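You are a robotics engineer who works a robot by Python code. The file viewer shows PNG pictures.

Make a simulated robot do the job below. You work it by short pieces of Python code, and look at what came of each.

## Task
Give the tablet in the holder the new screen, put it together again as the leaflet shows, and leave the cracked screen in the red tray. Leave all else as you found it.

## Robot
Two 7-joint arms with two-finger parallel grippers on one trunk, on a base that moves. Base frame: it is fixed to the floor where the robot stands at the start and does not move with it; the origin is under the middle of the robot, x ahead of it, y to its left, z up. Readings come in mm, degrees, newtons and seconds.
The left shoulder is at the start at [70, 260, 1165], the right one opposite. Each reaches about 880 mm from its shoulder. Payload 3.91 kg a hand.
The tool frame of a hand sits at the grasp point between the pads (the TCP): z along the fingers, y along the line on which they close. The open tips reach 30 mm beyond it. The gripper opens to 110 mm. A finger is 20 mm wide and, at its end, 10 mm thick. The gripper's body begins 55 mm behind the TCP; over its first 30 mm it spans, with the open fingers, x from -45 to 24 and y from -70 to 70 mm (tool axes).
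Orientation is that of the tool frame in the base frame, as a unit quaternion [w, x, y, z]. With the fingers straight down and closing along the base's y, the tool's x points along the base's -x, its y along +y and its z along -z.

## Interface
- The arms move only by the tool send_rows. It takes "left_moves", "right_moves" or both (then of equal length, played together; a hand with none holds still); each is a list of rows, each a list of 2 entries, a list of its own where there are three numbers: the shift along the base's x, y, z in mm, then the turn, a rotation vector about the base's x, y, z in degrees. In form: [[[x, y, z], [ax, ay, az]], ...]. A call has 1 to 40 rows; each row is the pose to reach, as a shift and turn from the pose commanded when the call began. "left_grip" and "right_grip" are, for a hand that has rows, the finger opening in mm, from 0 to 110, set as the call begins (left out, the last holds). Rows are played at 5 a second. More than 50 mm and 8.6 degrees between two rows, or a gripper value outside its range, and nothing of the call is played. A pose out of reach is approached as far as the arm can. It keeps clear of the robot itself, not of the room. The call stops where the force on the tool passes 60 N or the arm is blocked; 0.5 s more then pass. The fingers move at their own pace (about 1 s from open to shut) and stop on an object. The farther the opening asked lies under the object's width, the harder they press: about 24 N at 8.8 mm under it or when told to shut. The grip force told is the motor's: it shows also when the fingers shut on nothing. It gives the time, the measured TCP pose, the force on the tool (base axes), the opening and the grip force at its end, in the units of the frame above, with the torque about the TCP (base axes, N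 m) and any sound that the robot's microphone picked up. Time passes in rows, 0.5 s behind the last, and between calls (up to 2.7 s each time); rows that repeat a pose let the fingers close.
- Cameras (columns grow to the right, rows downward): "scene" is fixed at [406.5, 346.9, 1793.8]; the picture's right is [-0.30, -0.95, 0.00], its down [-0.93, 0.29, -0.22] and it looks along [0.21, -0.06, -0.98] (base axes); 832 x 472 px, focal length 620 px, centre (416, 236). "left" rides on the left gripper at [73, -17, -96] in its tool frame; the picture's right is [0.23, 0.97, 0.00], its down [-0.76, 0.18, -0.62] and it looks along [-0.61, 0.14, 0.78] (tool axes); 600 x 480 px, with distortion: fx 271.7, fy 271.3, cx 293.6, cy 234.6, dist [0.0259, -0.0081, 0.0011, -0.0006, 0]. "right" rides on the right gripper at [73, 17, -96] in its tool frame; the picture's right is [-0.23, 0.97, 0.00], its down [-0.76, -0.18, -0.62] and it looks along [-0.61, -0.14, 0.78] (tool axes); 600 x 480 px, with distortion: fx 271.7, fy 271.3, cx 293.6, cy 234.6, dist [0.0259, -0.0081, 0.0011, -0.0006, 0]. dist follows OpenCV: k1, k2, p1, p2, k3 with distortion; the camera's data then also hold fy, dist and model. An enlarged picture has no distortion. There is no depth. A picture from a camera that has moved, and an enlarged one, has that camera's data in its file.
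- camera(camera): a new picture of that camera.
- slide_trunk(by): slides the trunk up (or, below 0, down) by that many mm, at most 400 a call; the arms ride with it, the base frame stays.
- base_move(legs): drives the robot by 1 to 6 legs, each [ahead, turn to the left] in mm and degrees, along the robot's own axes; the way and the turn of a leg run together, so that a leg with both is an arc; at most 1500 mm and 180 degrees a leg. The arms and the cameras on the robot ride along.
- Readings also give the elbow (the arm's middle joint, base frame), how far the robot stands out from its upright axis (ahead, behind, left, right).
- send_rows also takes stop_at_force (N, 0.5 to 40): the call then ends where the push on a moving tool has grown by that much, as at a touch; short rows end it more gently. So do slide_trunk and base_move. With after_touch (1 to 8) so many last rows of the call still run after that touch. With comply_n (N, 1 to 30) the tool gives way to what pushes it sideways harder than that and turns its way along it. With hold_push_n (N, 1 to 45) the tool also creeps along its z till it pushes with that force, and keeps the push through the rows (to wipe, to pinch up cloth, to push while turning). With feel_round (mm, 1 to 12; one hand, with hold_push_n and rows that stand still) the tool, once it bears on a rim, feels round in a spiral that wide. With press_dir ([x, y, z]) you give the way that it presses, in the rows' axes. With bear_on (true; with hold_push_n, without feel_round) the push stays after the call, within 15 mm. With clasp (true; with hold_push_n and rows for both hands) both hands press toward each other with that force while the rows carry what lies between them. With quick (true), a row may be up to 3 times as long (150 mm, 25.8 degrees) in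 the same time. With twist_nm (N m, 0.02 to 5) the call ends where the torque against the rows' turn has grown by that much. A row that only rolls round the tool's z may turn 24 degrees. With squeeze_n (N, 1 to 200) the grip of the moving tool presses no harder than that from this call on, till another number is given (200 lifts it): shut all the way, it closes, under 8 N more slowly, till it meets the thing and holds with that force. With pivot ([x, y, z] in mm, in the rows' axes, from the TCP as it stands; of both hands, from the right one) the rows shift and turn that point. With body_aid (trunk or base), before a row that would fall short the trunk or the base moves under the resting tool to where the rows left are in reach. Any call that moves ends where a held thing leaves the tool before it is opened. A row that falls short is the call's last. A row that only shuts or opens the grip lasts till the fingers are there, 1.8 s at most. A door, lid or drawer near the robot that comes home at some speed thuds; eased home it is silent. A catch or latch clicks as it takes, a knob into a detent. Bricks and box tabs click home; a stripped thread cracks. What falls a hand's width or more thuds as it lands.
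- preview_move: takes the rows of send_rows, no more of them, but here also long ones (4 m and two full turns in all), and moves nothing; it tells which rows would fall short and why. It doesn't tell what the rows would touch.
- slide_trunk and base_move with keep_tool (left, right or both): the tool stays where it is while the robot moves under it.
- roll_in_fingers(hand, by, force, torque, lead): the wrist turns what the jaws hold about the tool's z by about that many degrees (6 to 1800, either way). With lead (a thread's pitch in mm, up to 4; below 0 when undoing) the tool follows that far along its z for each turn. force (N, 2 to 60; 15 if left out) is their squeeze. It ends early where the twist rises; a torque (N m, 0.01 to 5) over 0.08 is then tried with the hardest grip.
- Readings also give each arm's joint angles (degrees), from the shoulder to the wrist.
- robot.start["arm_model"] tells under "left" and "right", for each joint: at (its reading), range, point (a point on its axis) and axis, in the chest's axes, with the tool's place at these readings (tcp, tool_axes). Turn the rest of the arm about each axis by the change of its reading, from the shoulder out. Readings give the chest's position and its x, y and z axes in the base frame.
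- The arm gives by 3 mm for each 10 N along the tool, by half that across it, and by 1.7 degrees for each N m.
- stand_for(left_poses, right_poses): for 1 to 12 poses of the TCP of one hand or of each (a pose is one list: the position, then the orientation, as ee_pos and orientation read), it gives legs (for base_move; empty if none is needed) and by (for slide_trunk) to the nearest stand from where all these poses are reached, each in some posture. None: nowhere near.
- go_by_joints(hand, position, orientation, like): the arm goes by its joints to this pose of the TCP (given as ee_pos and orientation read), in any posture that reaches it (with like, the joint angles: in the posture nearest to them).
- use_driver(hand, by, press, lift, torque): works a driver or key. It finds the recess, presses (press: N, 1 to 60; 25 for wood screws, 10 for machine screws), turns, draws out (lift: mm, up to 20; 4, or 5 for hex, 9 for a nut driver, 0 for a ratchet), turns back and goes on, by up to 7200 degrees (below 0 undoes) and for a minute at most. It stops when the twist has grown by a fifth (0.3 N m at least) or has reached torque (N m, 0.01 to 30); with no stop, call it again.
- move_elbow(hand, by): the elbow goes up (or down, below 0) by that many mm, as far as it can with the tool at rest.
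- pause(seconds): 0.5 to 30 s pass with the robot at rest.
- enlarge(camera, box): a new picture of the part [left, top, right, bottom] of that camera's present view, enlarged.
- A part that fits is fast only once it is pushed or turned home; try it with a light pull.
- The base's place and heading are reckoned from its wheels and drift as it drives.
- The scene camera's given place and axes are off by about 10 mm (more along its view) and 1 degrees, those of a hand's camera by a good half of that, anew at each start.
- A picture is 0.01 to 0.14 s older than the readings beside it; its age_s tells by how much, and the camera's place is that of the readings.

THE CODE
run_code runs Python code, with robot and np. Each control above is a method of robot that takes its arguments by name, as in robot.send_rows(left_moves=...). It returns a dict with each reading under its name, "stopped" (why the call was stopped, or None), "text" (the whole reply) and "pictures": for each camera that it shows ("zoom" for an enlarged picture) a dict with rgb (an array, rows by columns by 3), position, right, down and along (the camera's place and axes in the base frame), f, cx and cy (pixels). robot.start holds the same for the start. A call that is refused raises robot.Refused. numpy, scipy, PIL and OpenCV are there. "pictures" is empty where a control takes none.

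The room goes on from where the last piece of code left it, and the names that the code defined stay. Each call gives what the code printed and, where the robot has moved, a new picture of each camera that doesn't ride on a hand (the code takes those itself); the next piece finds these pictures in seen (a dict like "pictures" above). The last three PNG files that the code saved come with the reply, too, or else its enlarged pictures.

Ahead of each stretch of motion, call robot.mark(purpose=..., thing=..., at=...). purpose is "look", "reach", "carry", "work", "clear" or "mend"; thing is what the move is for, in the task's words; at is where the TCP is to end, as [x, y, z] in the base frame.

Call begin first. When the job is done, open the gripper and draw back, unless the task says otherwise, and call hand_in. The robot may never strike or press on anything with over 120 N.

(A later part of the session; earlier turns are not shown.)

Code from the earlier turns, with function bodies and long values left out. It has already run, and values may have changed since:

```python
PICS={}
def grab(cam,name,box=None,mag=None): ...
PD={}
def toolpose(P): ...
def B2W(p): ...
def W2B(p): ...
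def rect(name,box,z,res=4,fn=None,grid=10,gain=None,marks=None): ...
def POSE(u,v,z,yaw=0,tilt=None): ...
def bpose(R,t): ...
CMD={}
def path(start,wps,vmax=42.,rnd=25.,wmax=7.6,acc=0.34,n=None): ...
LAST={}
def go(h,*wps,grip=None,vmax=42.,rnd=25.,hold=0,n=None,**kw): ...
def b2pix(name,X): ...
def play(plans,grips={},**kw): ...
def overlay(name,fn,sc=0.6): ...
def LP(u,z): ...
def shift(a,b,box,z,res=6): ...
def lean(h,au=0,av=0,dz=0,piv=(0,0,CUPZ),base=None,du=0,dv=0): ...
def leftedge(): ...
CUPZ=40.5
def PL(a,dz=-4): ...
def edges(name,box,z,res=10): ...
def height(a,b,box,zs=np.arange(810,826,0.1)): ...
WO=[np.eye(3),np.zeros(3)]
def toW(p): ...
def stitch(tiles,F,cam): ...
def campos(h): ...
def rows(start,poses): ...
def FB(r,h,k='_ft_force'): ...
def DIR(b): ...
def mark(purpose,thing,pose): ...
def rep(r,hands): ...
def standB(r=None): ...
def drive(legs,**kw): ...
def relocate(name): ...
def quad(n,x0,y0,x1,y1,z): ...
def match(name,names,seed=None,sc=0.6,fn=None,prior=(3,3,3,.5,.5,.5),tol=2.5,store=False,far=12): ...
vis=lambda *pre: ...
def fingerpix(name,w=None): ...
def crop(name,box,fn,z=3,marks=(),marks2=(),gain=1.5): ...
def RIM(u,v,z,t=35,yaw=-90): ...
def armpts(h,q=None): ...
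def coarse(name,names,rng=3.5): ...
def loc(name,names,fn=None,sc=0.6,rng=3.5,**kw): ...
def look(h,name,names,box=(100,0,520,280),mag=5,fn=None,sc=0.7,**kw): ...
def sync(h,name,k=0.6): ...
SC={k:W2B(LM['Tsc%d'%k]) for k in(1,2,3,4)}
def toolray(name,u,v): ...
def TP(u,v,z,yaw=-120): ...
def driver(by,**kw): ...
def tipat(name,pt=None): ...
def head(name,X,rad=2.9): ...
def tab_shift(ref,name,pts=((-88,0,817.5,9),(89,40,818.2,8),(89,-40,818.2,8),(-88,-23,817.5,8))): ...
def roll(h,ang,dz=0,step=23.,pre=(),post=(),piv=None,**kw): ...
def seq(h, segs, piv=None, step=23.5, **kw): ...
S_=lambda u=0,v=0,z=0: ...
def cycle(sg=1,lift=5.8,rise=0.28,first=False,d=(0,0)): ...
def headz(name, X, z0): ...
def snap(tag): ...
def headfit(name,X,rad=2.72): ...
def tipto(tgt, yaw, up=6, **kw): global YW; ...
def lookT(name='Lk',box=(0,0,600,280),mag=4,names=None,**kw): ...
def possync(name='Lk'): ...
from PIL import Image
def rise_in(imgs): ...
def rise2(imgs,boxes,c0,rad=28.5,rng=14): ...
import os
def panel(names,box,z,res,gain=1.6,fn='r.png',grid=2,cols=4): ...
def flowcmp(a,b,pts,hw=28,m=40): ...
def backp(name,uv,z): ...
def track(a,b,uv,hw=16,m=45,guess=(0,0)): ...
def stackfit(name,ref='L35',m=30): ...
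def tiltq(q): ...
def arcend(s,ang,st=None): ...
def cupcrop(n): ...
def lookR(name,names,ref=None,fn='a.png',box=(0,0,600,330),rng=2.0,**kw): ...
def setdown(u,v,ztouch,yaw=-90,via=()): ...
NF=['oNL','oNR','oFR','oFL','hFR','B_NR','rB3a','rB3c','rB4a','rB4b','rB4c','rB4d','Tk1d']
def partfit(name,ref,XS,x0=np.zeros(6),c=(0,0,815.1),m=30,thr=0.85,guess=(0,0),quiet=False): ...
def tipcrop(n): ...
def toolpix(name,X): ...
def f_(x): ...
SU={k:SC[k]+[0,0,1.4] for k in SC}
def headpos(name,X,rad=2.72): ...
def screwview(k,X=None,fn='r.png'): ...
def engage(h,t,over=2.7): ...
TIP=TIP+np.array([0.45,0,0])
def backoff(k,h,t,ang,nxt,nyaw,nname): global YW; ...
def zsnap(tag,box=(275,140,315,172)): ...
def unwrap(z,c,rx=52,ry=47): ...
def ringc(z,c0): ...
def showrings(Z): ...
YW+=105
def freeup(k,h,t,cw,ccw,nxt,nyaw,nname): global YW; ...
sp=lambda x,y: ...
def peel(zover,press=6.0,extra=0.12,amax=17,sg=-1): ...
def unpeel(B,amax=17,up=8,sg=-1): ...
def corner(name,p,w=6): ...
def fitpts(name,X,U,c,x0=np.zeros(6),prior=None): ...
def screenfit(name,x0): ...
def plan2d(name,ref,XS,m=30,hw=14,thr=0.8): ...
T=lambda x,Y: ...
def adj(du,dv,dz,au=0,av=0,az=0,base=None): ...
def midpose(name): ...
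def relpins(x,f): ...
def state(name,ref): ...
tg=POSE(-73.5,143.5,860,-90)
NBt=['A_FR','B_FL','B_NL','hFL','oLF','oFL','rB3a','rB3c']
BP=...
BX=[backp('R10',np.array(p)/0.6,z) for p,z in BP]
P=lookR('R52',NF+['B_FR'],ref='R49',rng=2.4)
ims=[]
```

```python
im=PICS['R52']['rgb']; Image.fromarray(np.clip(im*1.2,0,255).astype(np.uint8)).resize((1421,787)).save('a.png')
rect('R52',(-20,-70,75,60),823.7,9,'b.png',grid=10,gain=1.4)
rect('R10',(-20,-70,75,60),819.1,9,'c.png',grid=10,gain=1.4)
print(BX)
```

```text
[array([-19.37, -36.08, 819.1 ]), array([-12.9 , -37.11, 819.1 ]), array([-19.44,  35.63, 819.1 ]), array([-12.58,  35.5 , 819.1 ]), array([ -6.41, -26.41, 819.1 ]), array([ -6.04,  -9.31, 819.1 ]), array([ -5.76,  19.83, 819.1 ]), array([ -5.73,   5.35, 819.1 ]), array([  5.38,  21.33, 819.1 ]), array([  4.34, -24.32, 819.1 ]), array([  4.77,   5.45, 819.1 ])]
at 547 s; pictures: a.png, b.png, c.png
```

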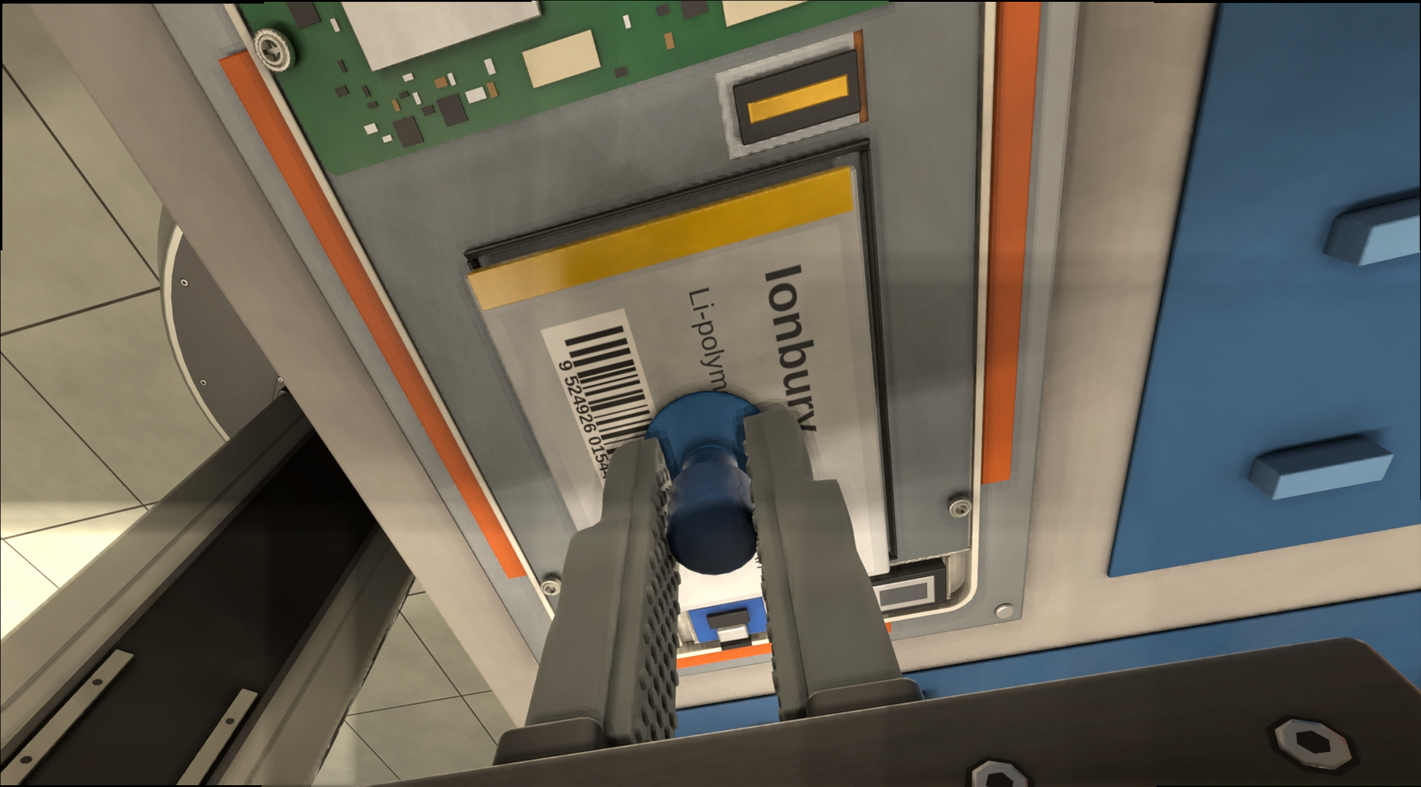

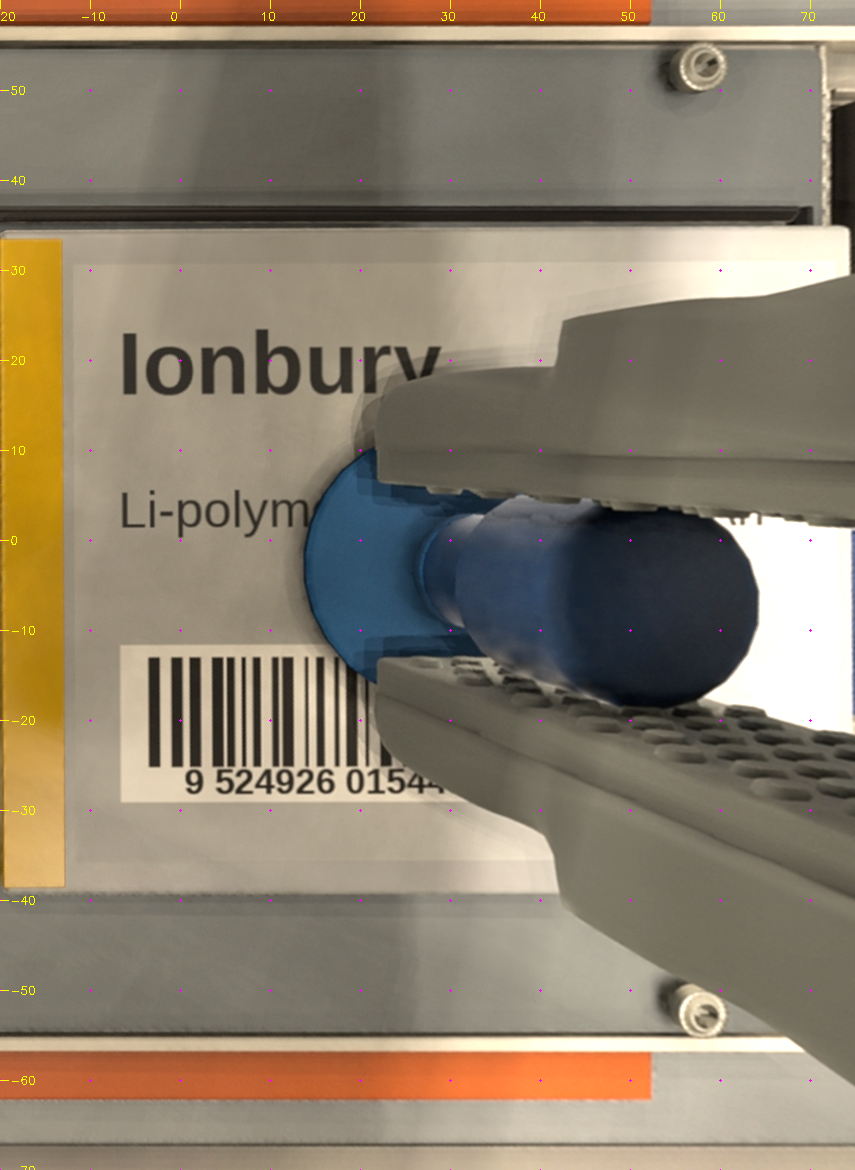

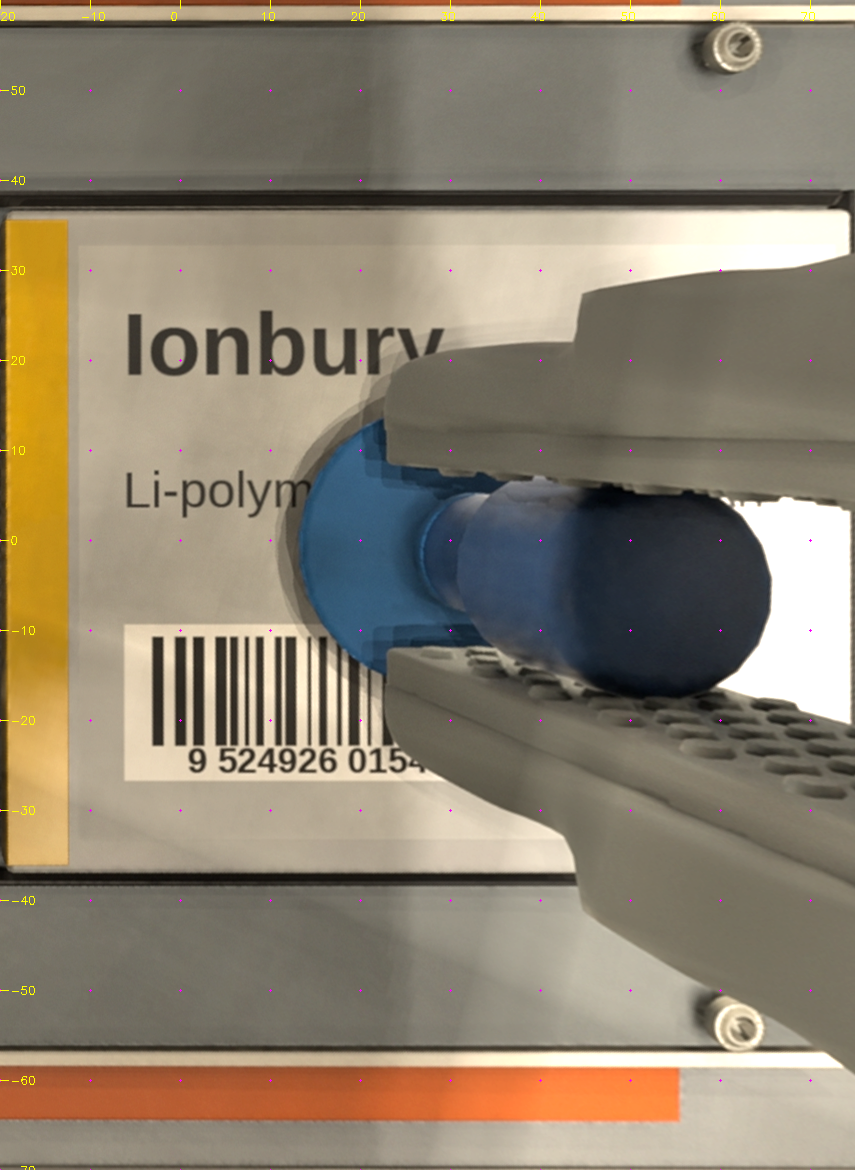

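```python
for n in ['S0','S4','S5','S6','S7','S8','S9','L0','L1','L2','L3']:
    print(n,PICS[n]['rgb'].shape)
r=robot.camera(camera='scene'); Image.fromarray(r['pictures']['scene']['rgb']).resize((1664,944),Image.BICUBIC).save('a.png')
rect('S0',(-520,180,-140,470),796,4,'b.png',grid=None,gain=1.0)
import os; print([f for f in os.listdir('.') if f.endswith('.png')])
```

```text
S0 (2148, 3852, 3)
S4 (691, 960, 3)
S5 (469, 828, 3)
S6 (721, 1860, 3)
S7 (691, 960, 3)
S8 (691, 960, 3)
S9 (691, 960, 3)
L0 (1430, 2370, 3)
L1 (1004, 597, 3)
L2 (1311, 2368, 3)
L3 (1311, 2368, 3)
['r.png', 'a2.png', 'a.png', 'c.png', 's.png', 'z.png', 'a4.png', 'r2.png', 'b.png']
at 547 s; pictures: a.png, b.png
```

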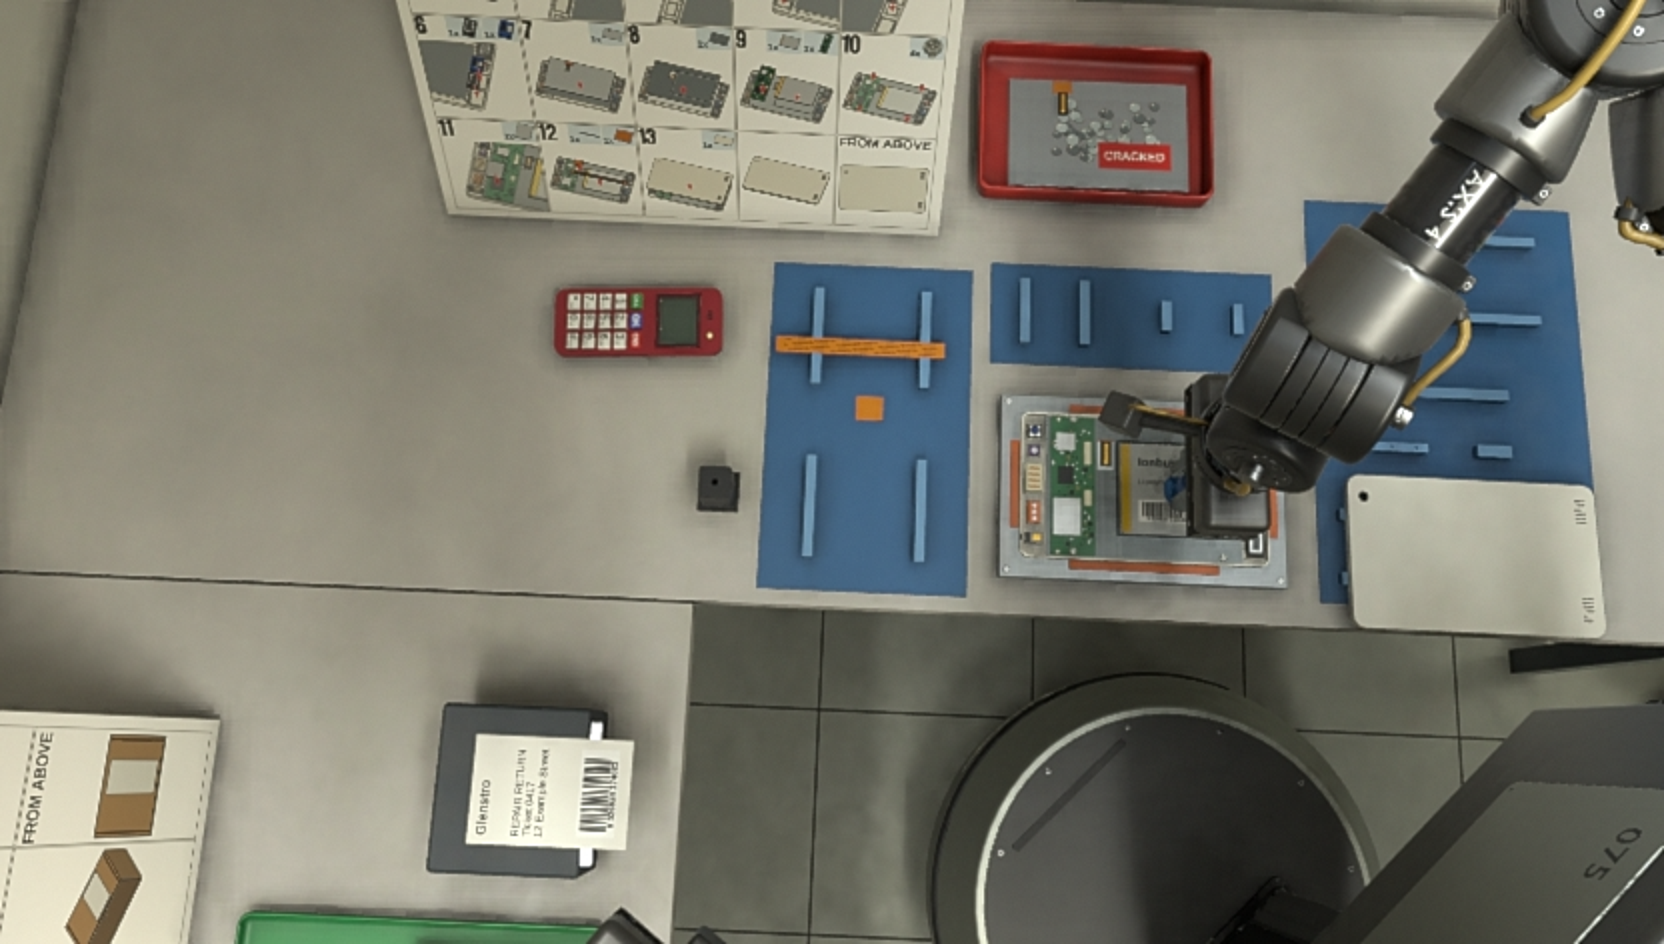

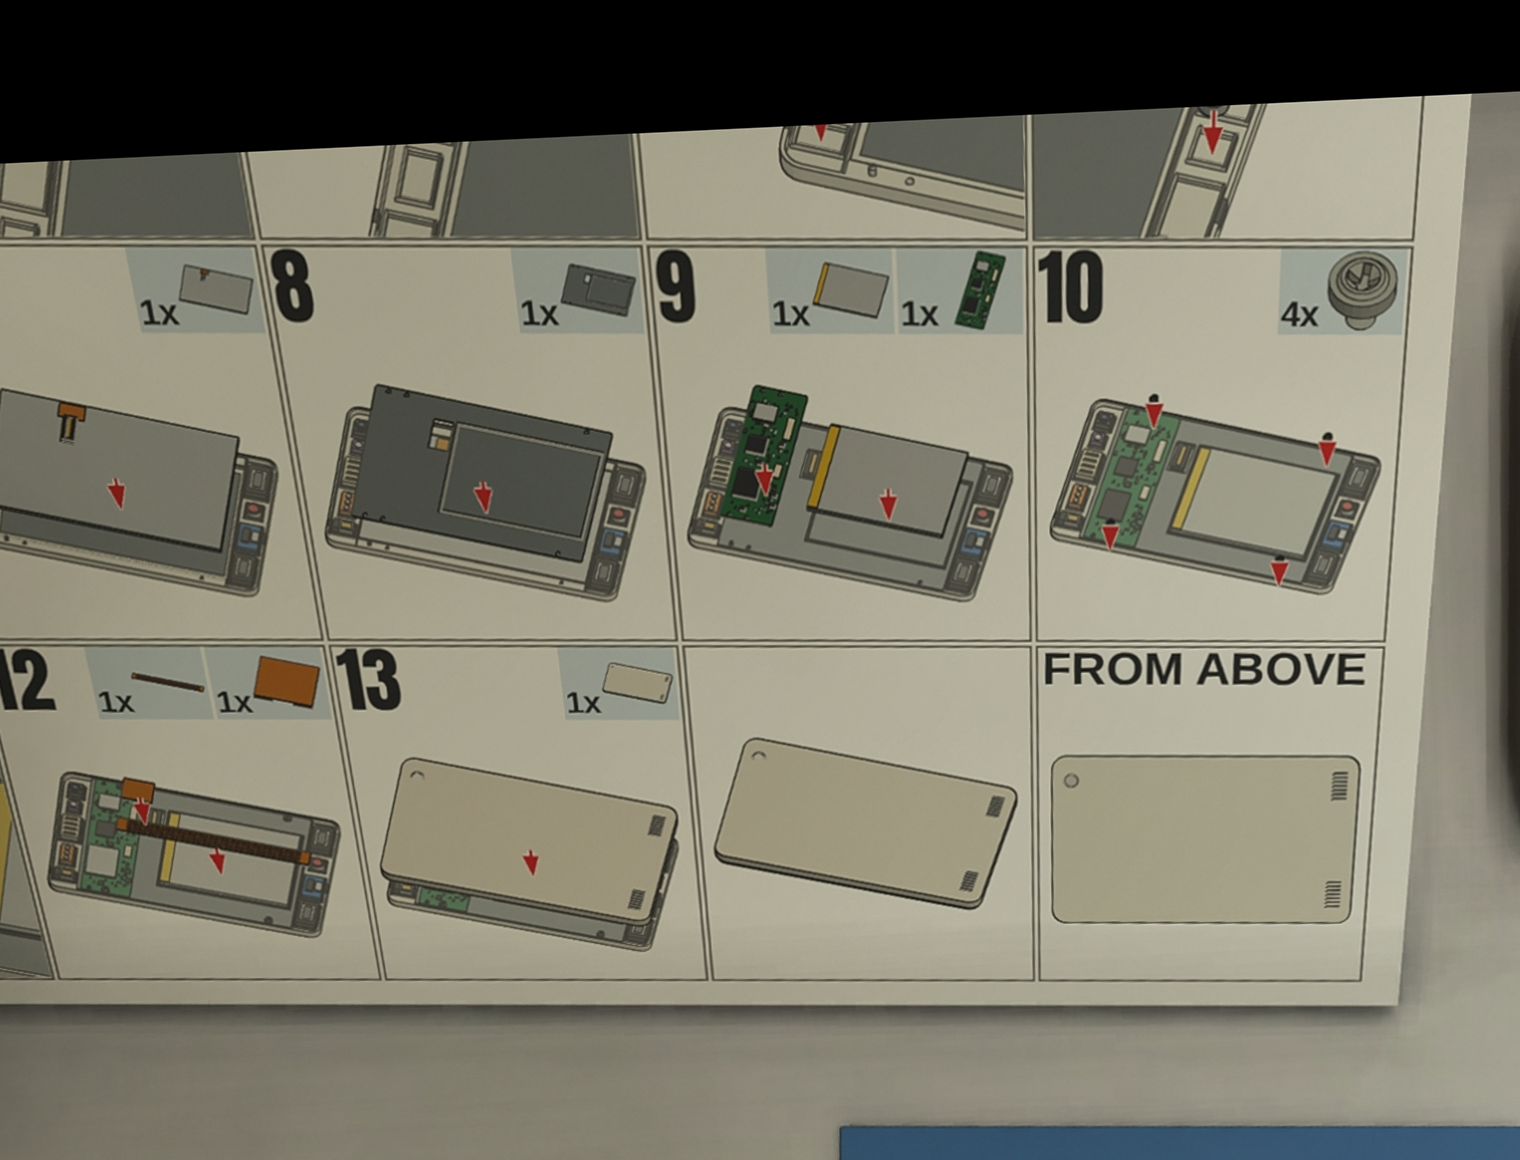

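```python
tg=adj(-0.4,1.45,-5.4)
mark('carry','battery',tg)
r=play({'right':[adj(-0.3,1.1,-0.5),adj(-0.4,1.45,-1.6),adj(-0.4,1.45,-3.2),adj(-0.4,1.45,-4.6),tg]},{})
lookR('R53',NF+['B_FR'],'R52'); print(bpose(*toolpose(PICS['R53'])).round(2))
plan2d('R53','R10',BX)
rect('R53',(-30,-60,75,60),819.1,9,'b.png',grid=10,gain=1.4)
```

```text
right at [ 27.69  -1.06 859.04 -90.08   0.15  -0.15] cmd [ 26.6    0.65 857.9  -90.     0.     0.  ] F [-0.9  0.5  1.4] T [-0.    0.06 -0.04] w 16.7 gf 24.1
  t 548.5 stopped:  []
R53 good 11 of 12 rms 0.78 delta [-1.77  0.68 -1.2  -0.03 -0.06  0.  ] tool [ 26.02  -0.42 857.93 -90.08   0.13  -0.21]
[ 26.02  -0.42 857.93 -90.08   0.13  -0.21]
    [-19. -36.] [-1.35 -0.45] 0.93
    [-13. -37.] [-1.98 -0.36] 0.97
    [-19.  36.] [-1.64 -0.2 ] 0.89
    [-13.  36.] [-1.64 -0.14] 0.99
    [ -6. -26.] [-1.42 -0.3 ] 0.99
    [-6. -9.] [-1.47 -0.26] 0.98
    [-6. 20.] [-1.52 -0.32] 0.99
    [-6.  5.] [-1.52 -0.37] 0.99
    [ 5. 21.] [-1.56 -0.14] 0.98
    [  4. -24.] [-1.43 -0.25] 0.95
    [5. 5.] [-1.51 -0.24] 0.9
R53 vs R10 shift [-1.51 -0.26] turn 0.17
at 549 s; pictures: scene, a.png, b.png
```

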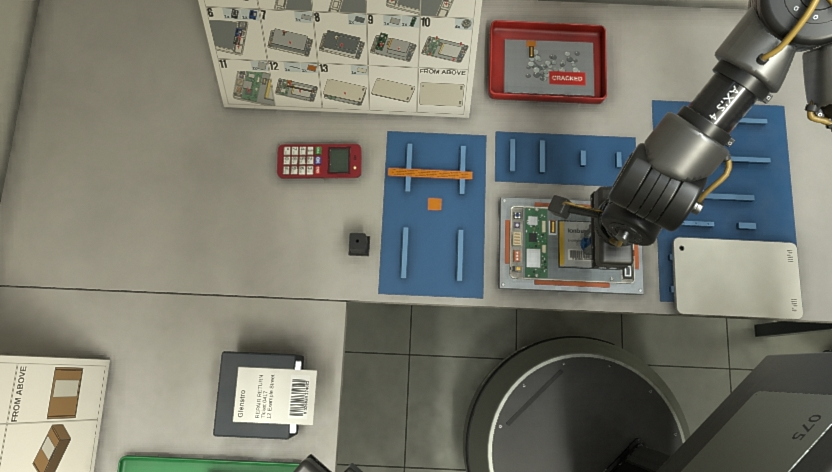

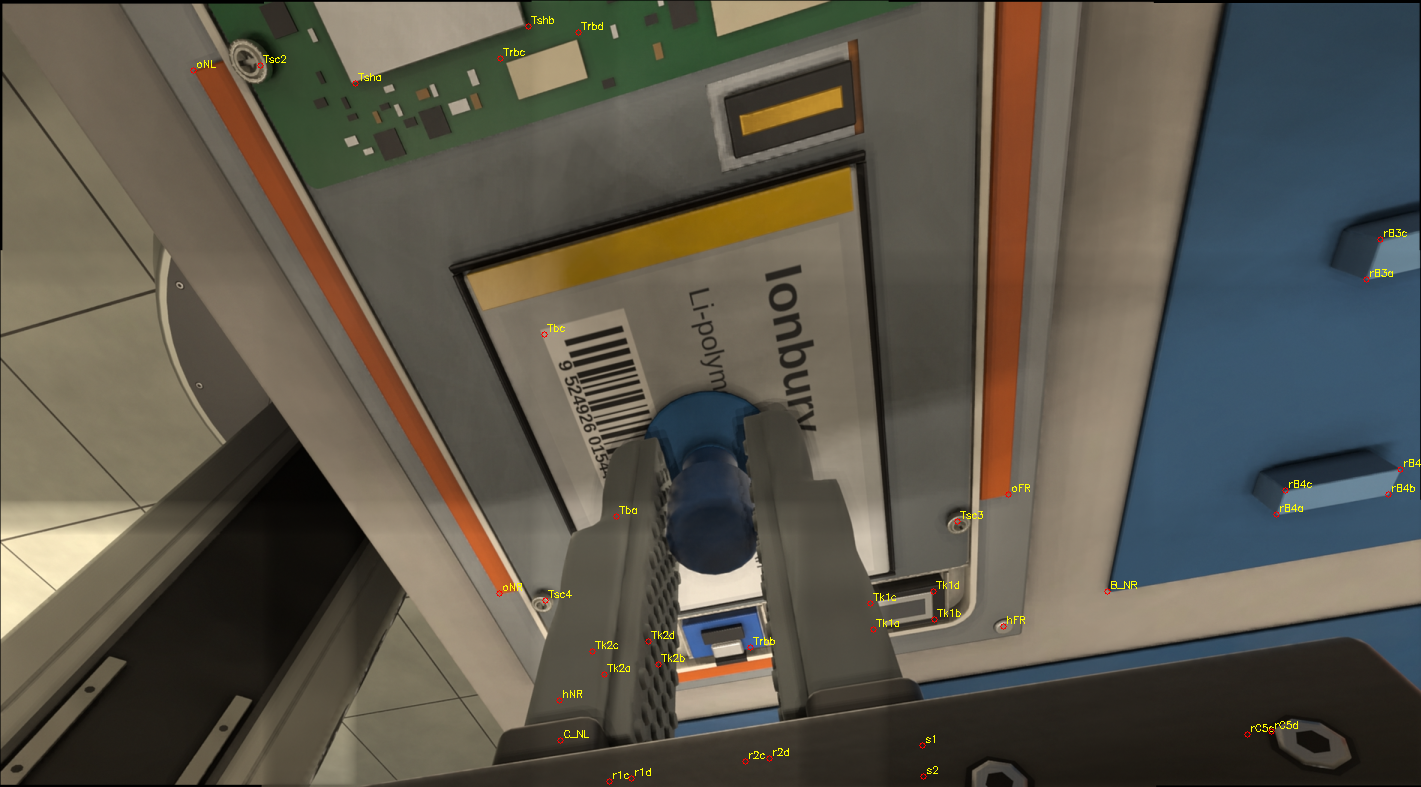

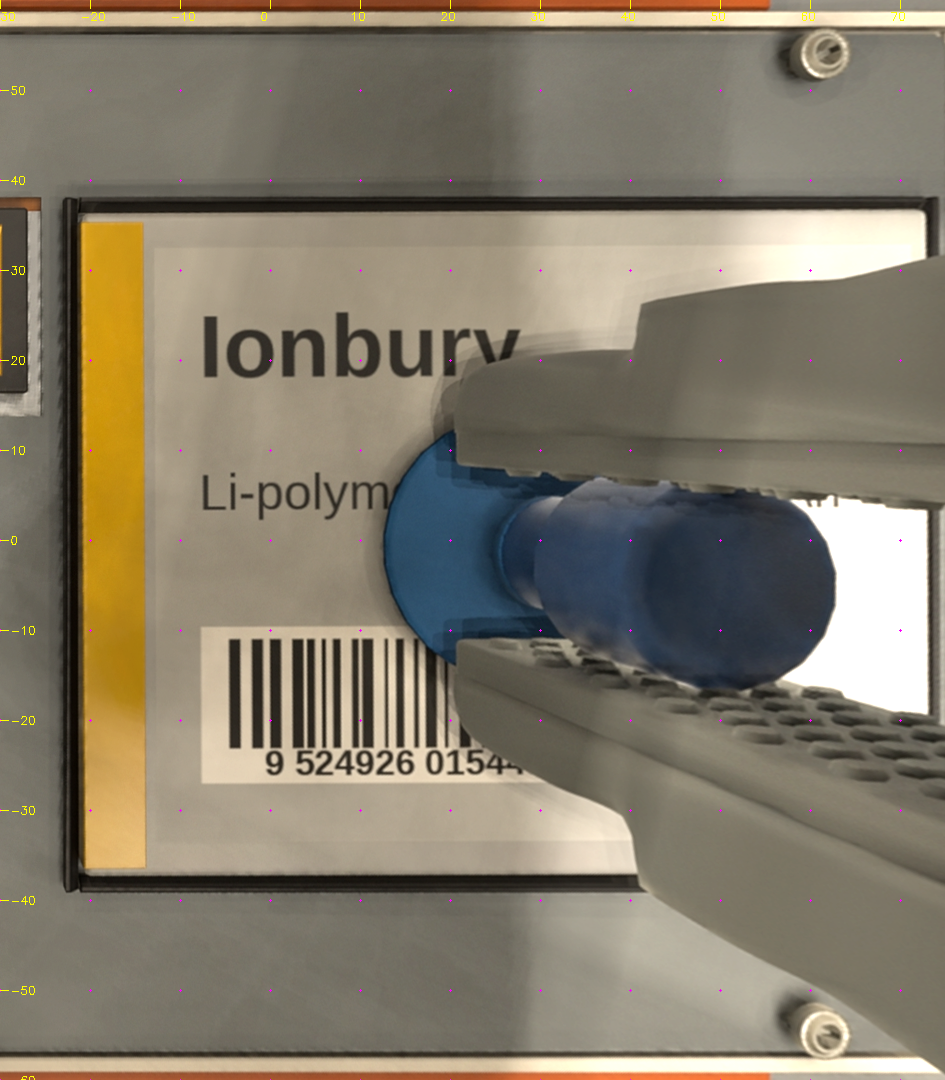

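```python
try: print(partfit('R53','R10',BX))
except Exception as e: print(e)
mark('clear','battery',lean('right',-17,dz=-8,piv=(0,15,CUPZ)))
B=peel(0,press=6.5,sg=-1)
z=robot.enlarge(camera='right',box=[150,60,450,300])['pictures']['zoom']['rgb']; Image.fromarray(z).save('a.png')
```

```text
R53 part 11 rms 0.33 shift,turn [-1.64 -0.2   0.36  0.71  0.47  0.36]
[-1.64 -0.2   0.36  0.71  0.47  0.36]
right at [ 27.82  10.28 860.44 -89.7  -16.86   0.07] cmd [ 26.6   13.15 852.34 -90.   -17.     0.  ] F [ 1.9 -0.7 16. ] T [ 0.02 -0.02 -0.05] w 16.7 gf 23.9
  t 550.4 stopped:  []
at 550 s; pictures: scene, a.png
```

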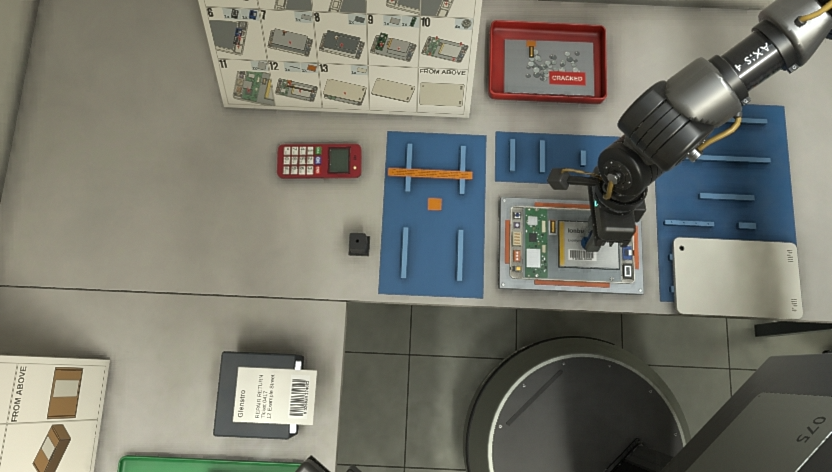

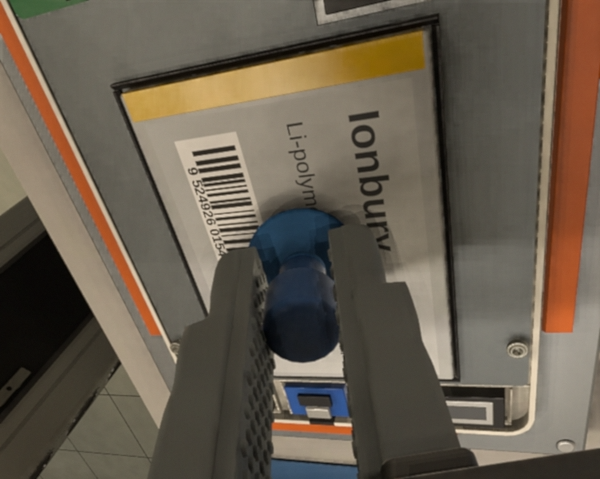

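```python
park=POSE(142,67,934,-90)
mark('clear','battery',park)
p=[lean('right',-17,dz=d,base=B,piv=(0,15,CUPZ)) for d in(-5,-0.5,6)]
w1=lean('right',-14,dz=28,base=B,piv=(0,15,CUPZ))
p+=path(p[-1],[w1,park],vmax=36,rnd=20,acc=0.45)
r=play({'right':p},{})
grab('scene','S10',box=[490,180,660,310],mag=6); grab('right','R54',box=[0,0,600,330],mag=4)
Image.fromarray(PICS['S10']['rgb']).save('a.png'); Image.fromarray(PICS['R54']['rgb']).resize((1421,787)).save('b.png')
```

```text
right at [139.78  64.01 934.02 -90.04  -0.81  -0.13] cmd [142.  67. 934. -90.   0.   0.] F [-0.6 -1.2  0.2] T [0.01 0.03 0.02] w 16.7 gf 23.7
  t 553.0 stopped:  ['right hand out of reach, approached as far as the arm can: row 9 (row 9: joint 3, 4 at its end (1 is at the shoulder); short by 4.0 mm and 1.0 degrees)']
at 553 s; pictures: scene, a.png, b.png
```

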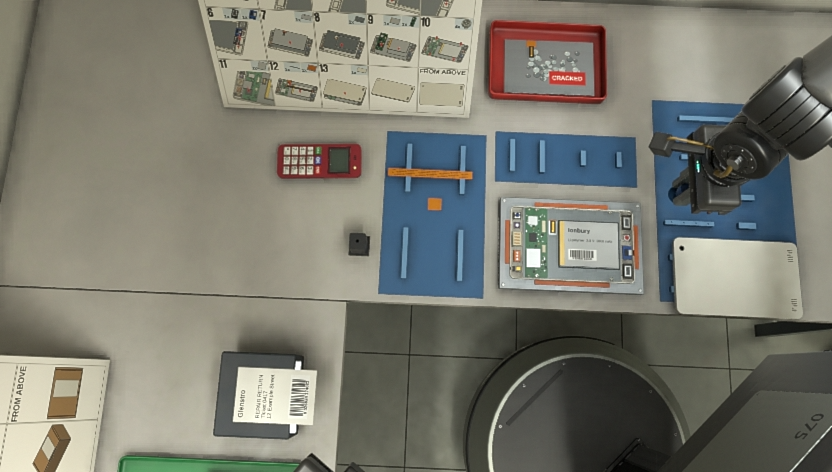

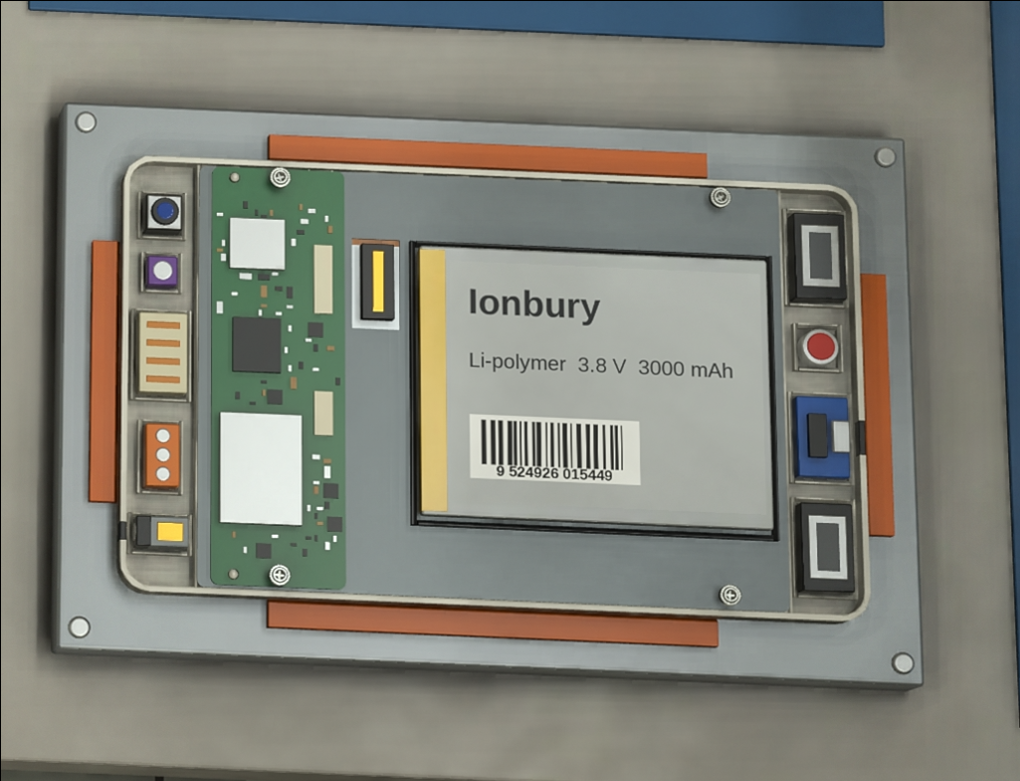

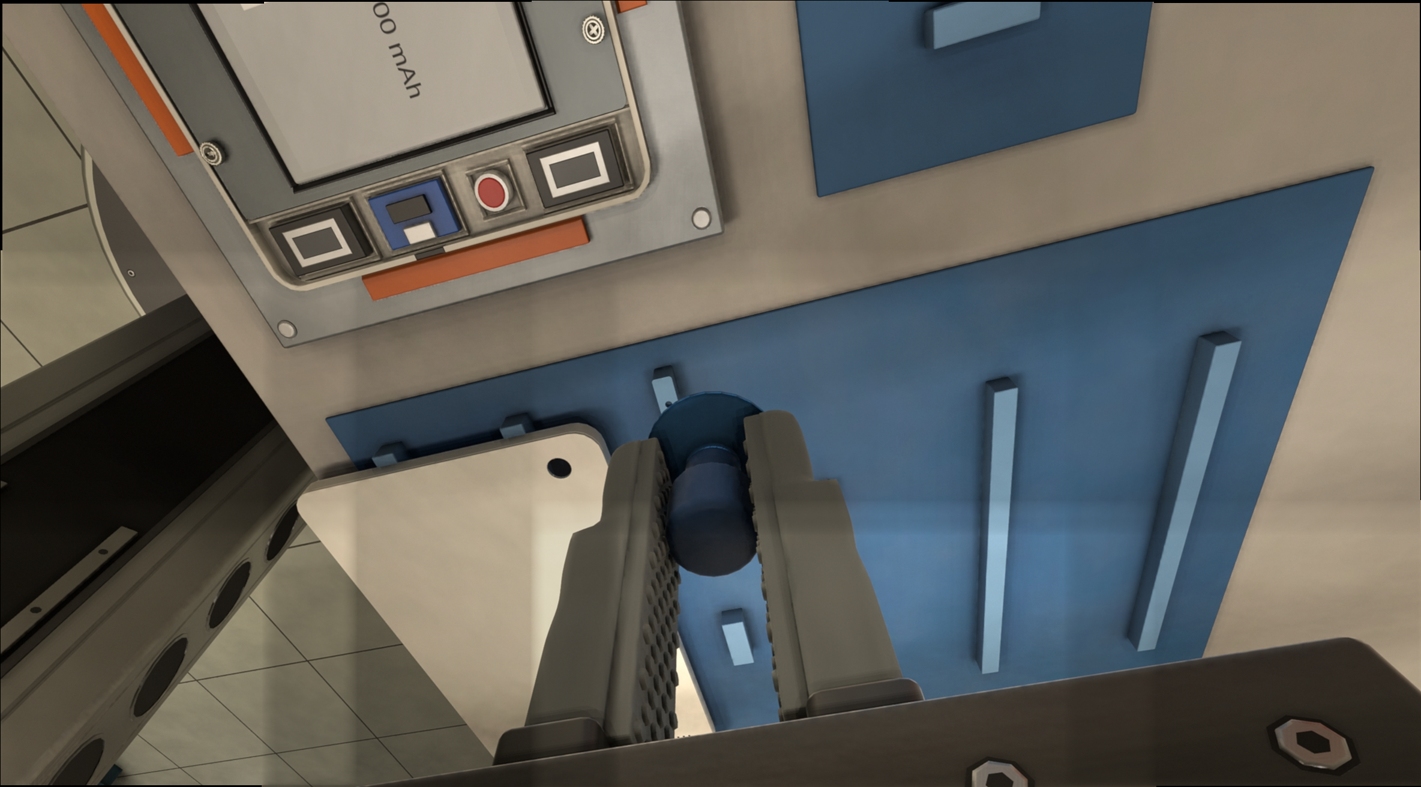

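```python
panel(['S8','S10'],(-112,-72,112,72),817,6.5,gain=1.1,fn='a.png',grid=20,cols=1)
print(LAST['right_joint angles'],LAST['left_joint angles'],standB())
```

```text
[131.1, 35.8, -146.1, 143.8, -47.2, -0.4, -44.0] [138.9, 50.2, -124.6, 136.7, -72.2, 23.9, 89.3] [ 175.98 -390.6    44.79]
at 553 s; pictures: a.png
```

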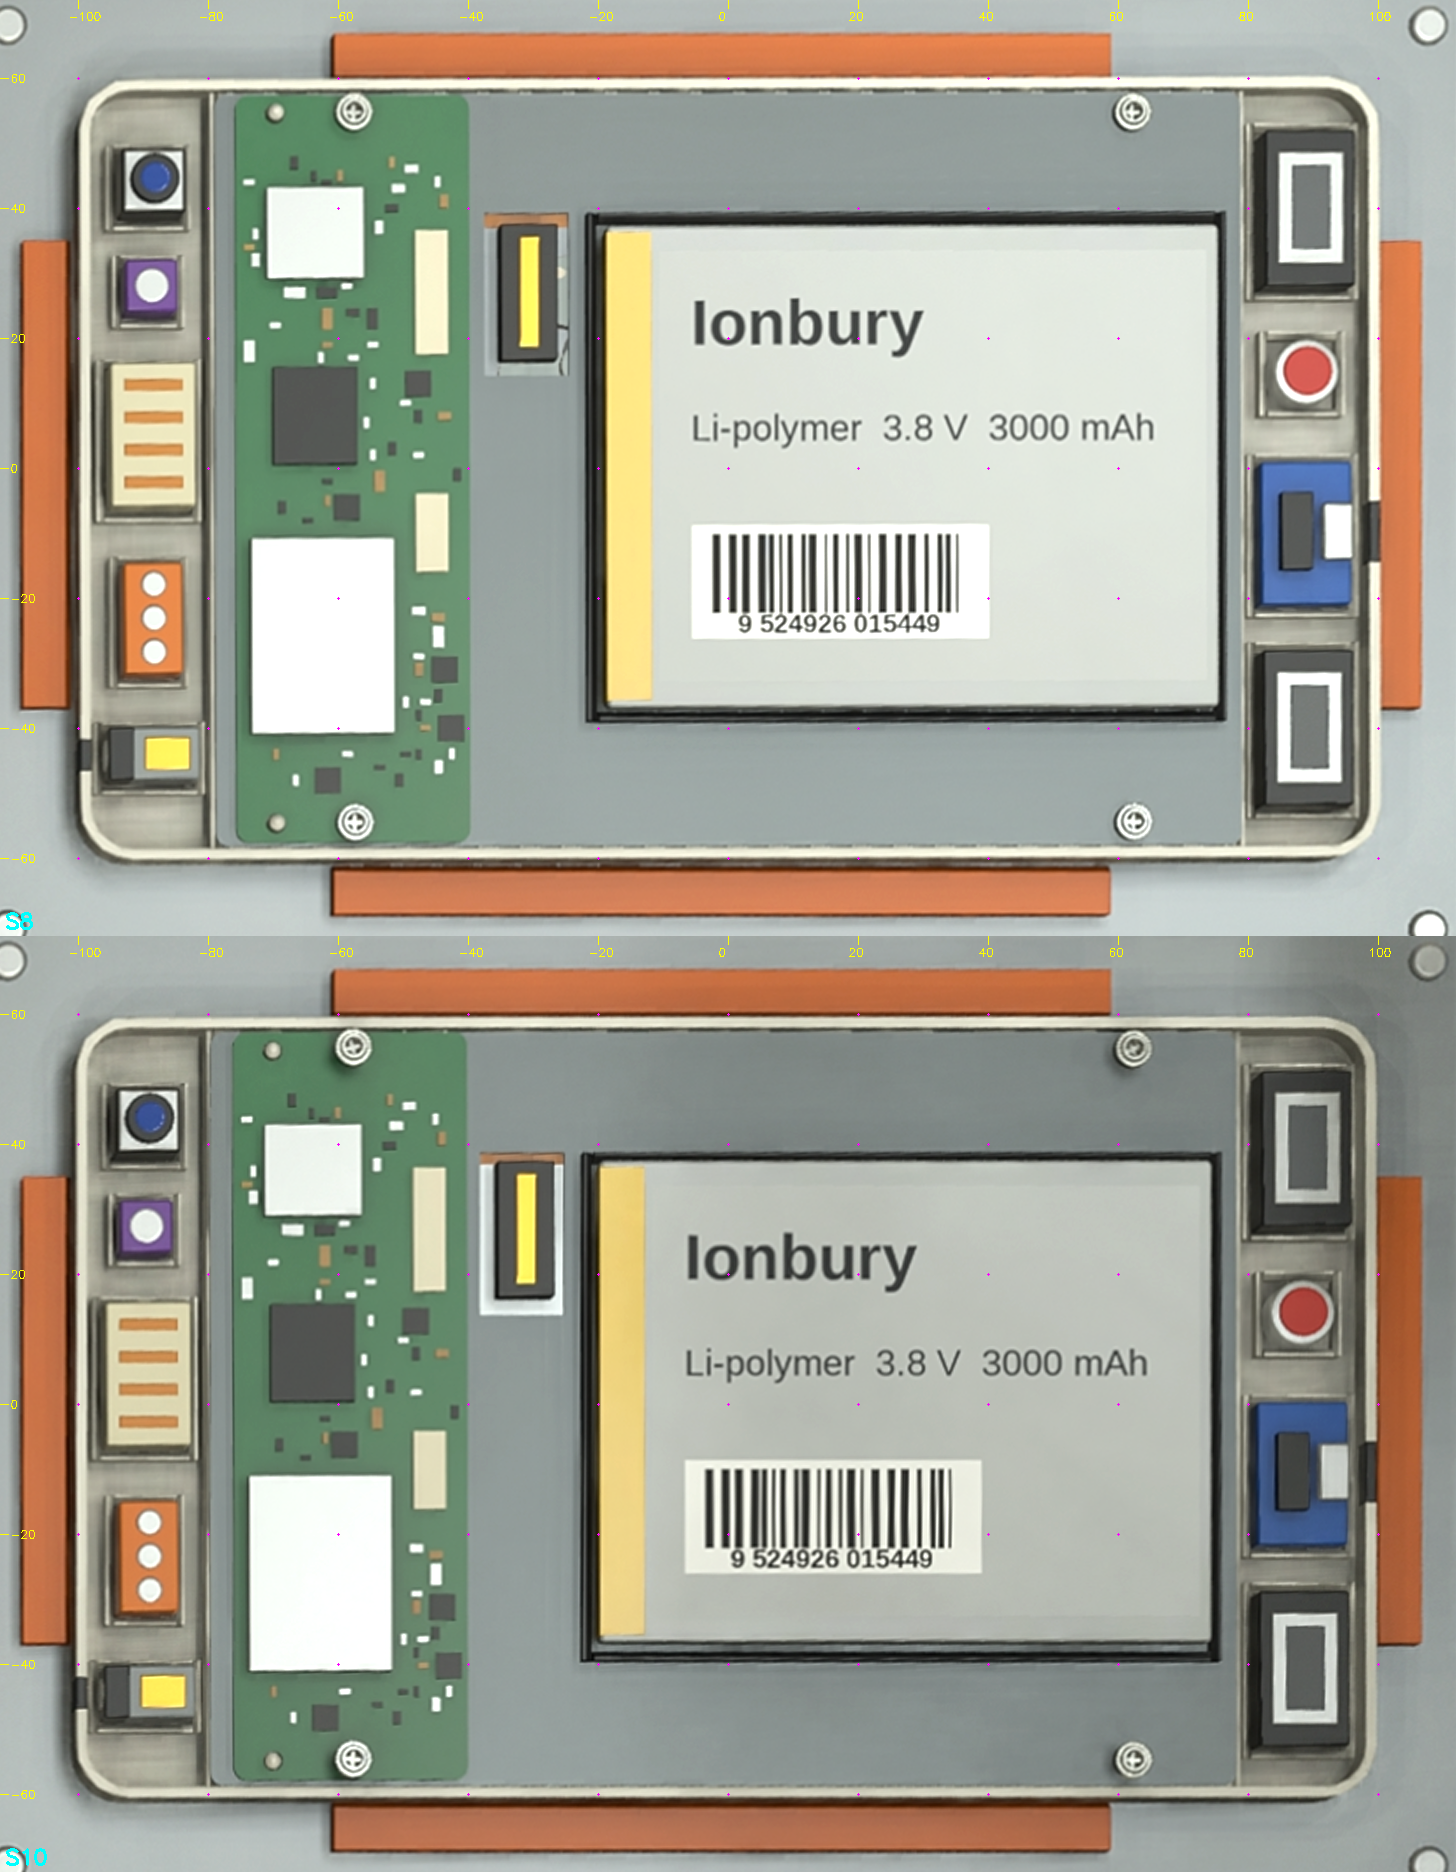

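```python
robot.mark(purpose='reach',thing='screws',at=[float(x) for x in (WO[0].T@(B2W([-273,-160,1040])-WO[1])).round(1)])
r=drive([[0,-23]])
P=grab('left','L42',box=[0,0,600,330],mag=4); P['w']=LAST['left_grip_width']
overlay('L42','a.png',0.6)
```

```text
left at [-271.57 -164.97 1038.71  -59.53    0.03    0.23] cmd [-271.57 -164.97 1038.71  -59.42   -0.      0.  ] F [-0.1  0.1  0.4] T [-0.    0.01 -0.01] w 13.5 gf 24.4
right at [ 319.67   43.72  936.   -112.78   -0.79   -0.28] cmd [ 319.67   43.72  936.   -112.7     0.      0.  ] F [ 0.2 -0.3 -0.9] T [-0.    0.01  0.  ] w 16.7 gf 23.9
  t 555.0 stopped:  []
stand [ 178.77 -387.38   22.09]
at 555 s; pictures: scene, a.png
```

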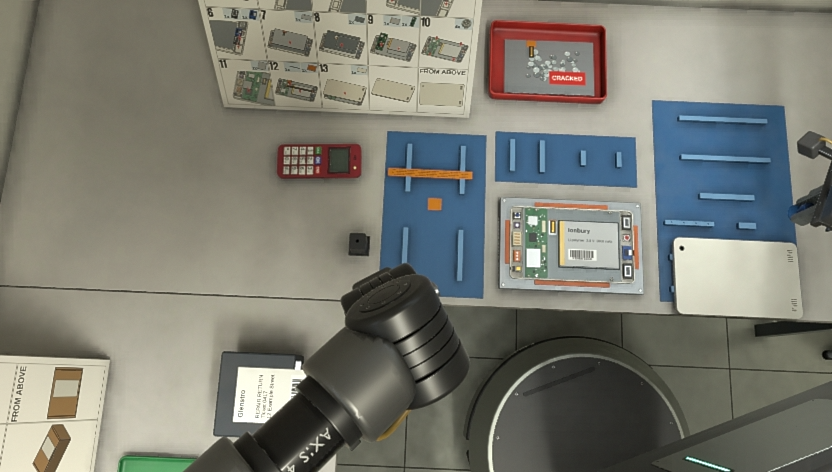

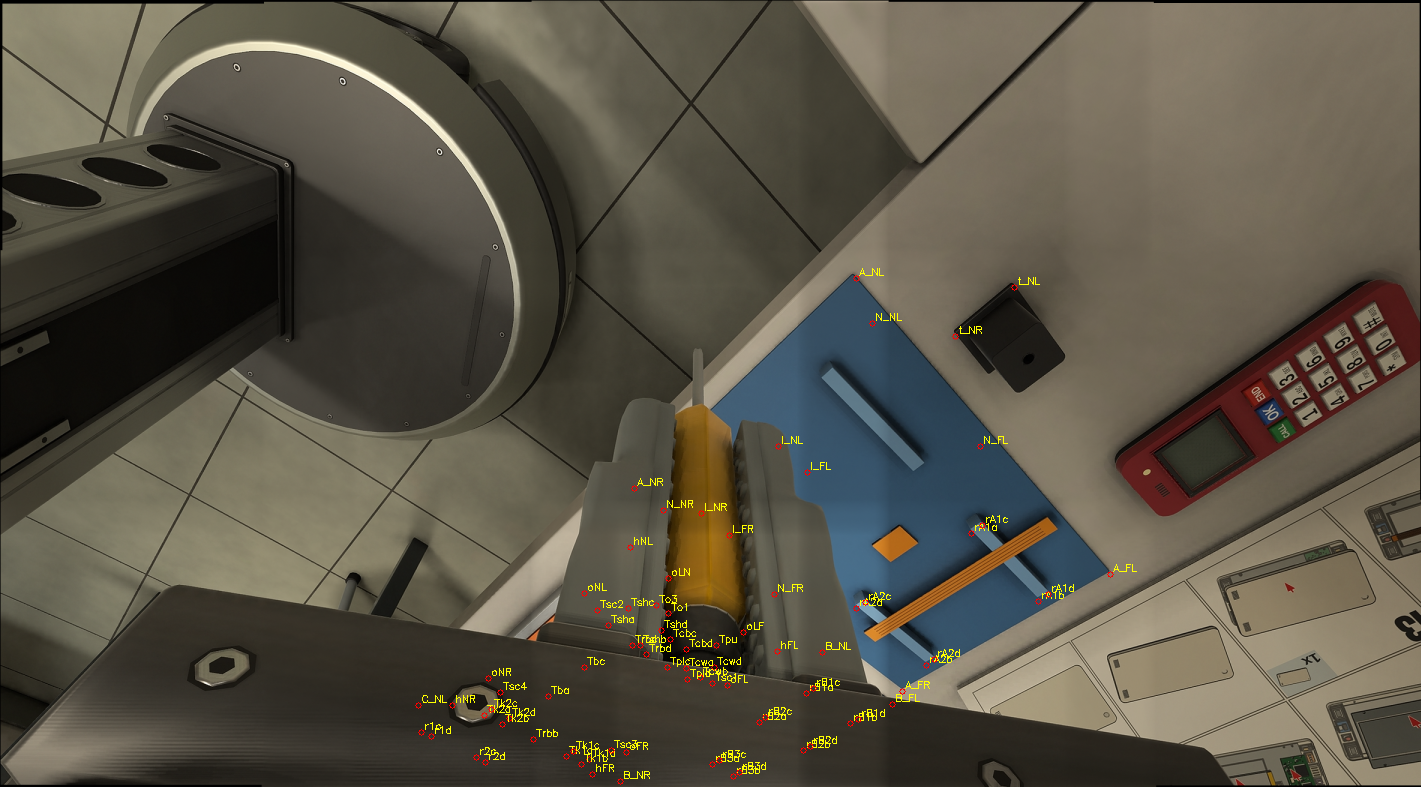

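```python
match('L42',['A_NL','A_FL','A_FR','t_NL','t_NR','rA1a','rA1b','rA1c','rA1d','rA2b','rA2c','rA2d'],seed={'A_NL':(853,274),'t_NL':(1013,283),'t_NR':(953,332),'A_FL':(1111,571),'A_FR':(903,689)},prior=(6,6,2,.2,.2,1.0),fn='b.png')
overlay('L42','a.png',0.6)
print(TIP,SU,SC,YW)
```

```text
L42 good 11 of 11 rms 0.21 delta [-0.39  3.22  1.04 -0.02 -0.09 -0.16] tool [-271.66 -161.94 1039.82  -59.69    0.01    0.14]
[-1.5   0.15 95.36] {1: array([-57.55,  54.63, 819.12]), 2: array([-57.48, -54.5 , 819.1 ]), 3: array([ 62.48,  54.62, 818.3 ]), 4: array([ 62.38, -54.59, 818.27])} {1: array([-57.55,  54.63, 817.72]), 2: array([-57.48, -54.5 , 817.7 ]), 3: array([ 62.48,  54.62, 816.9 ]), 4: array([ 62.38, -54.59, 816.87])} -60
at 555 s; pictures: b.png, a.png
```

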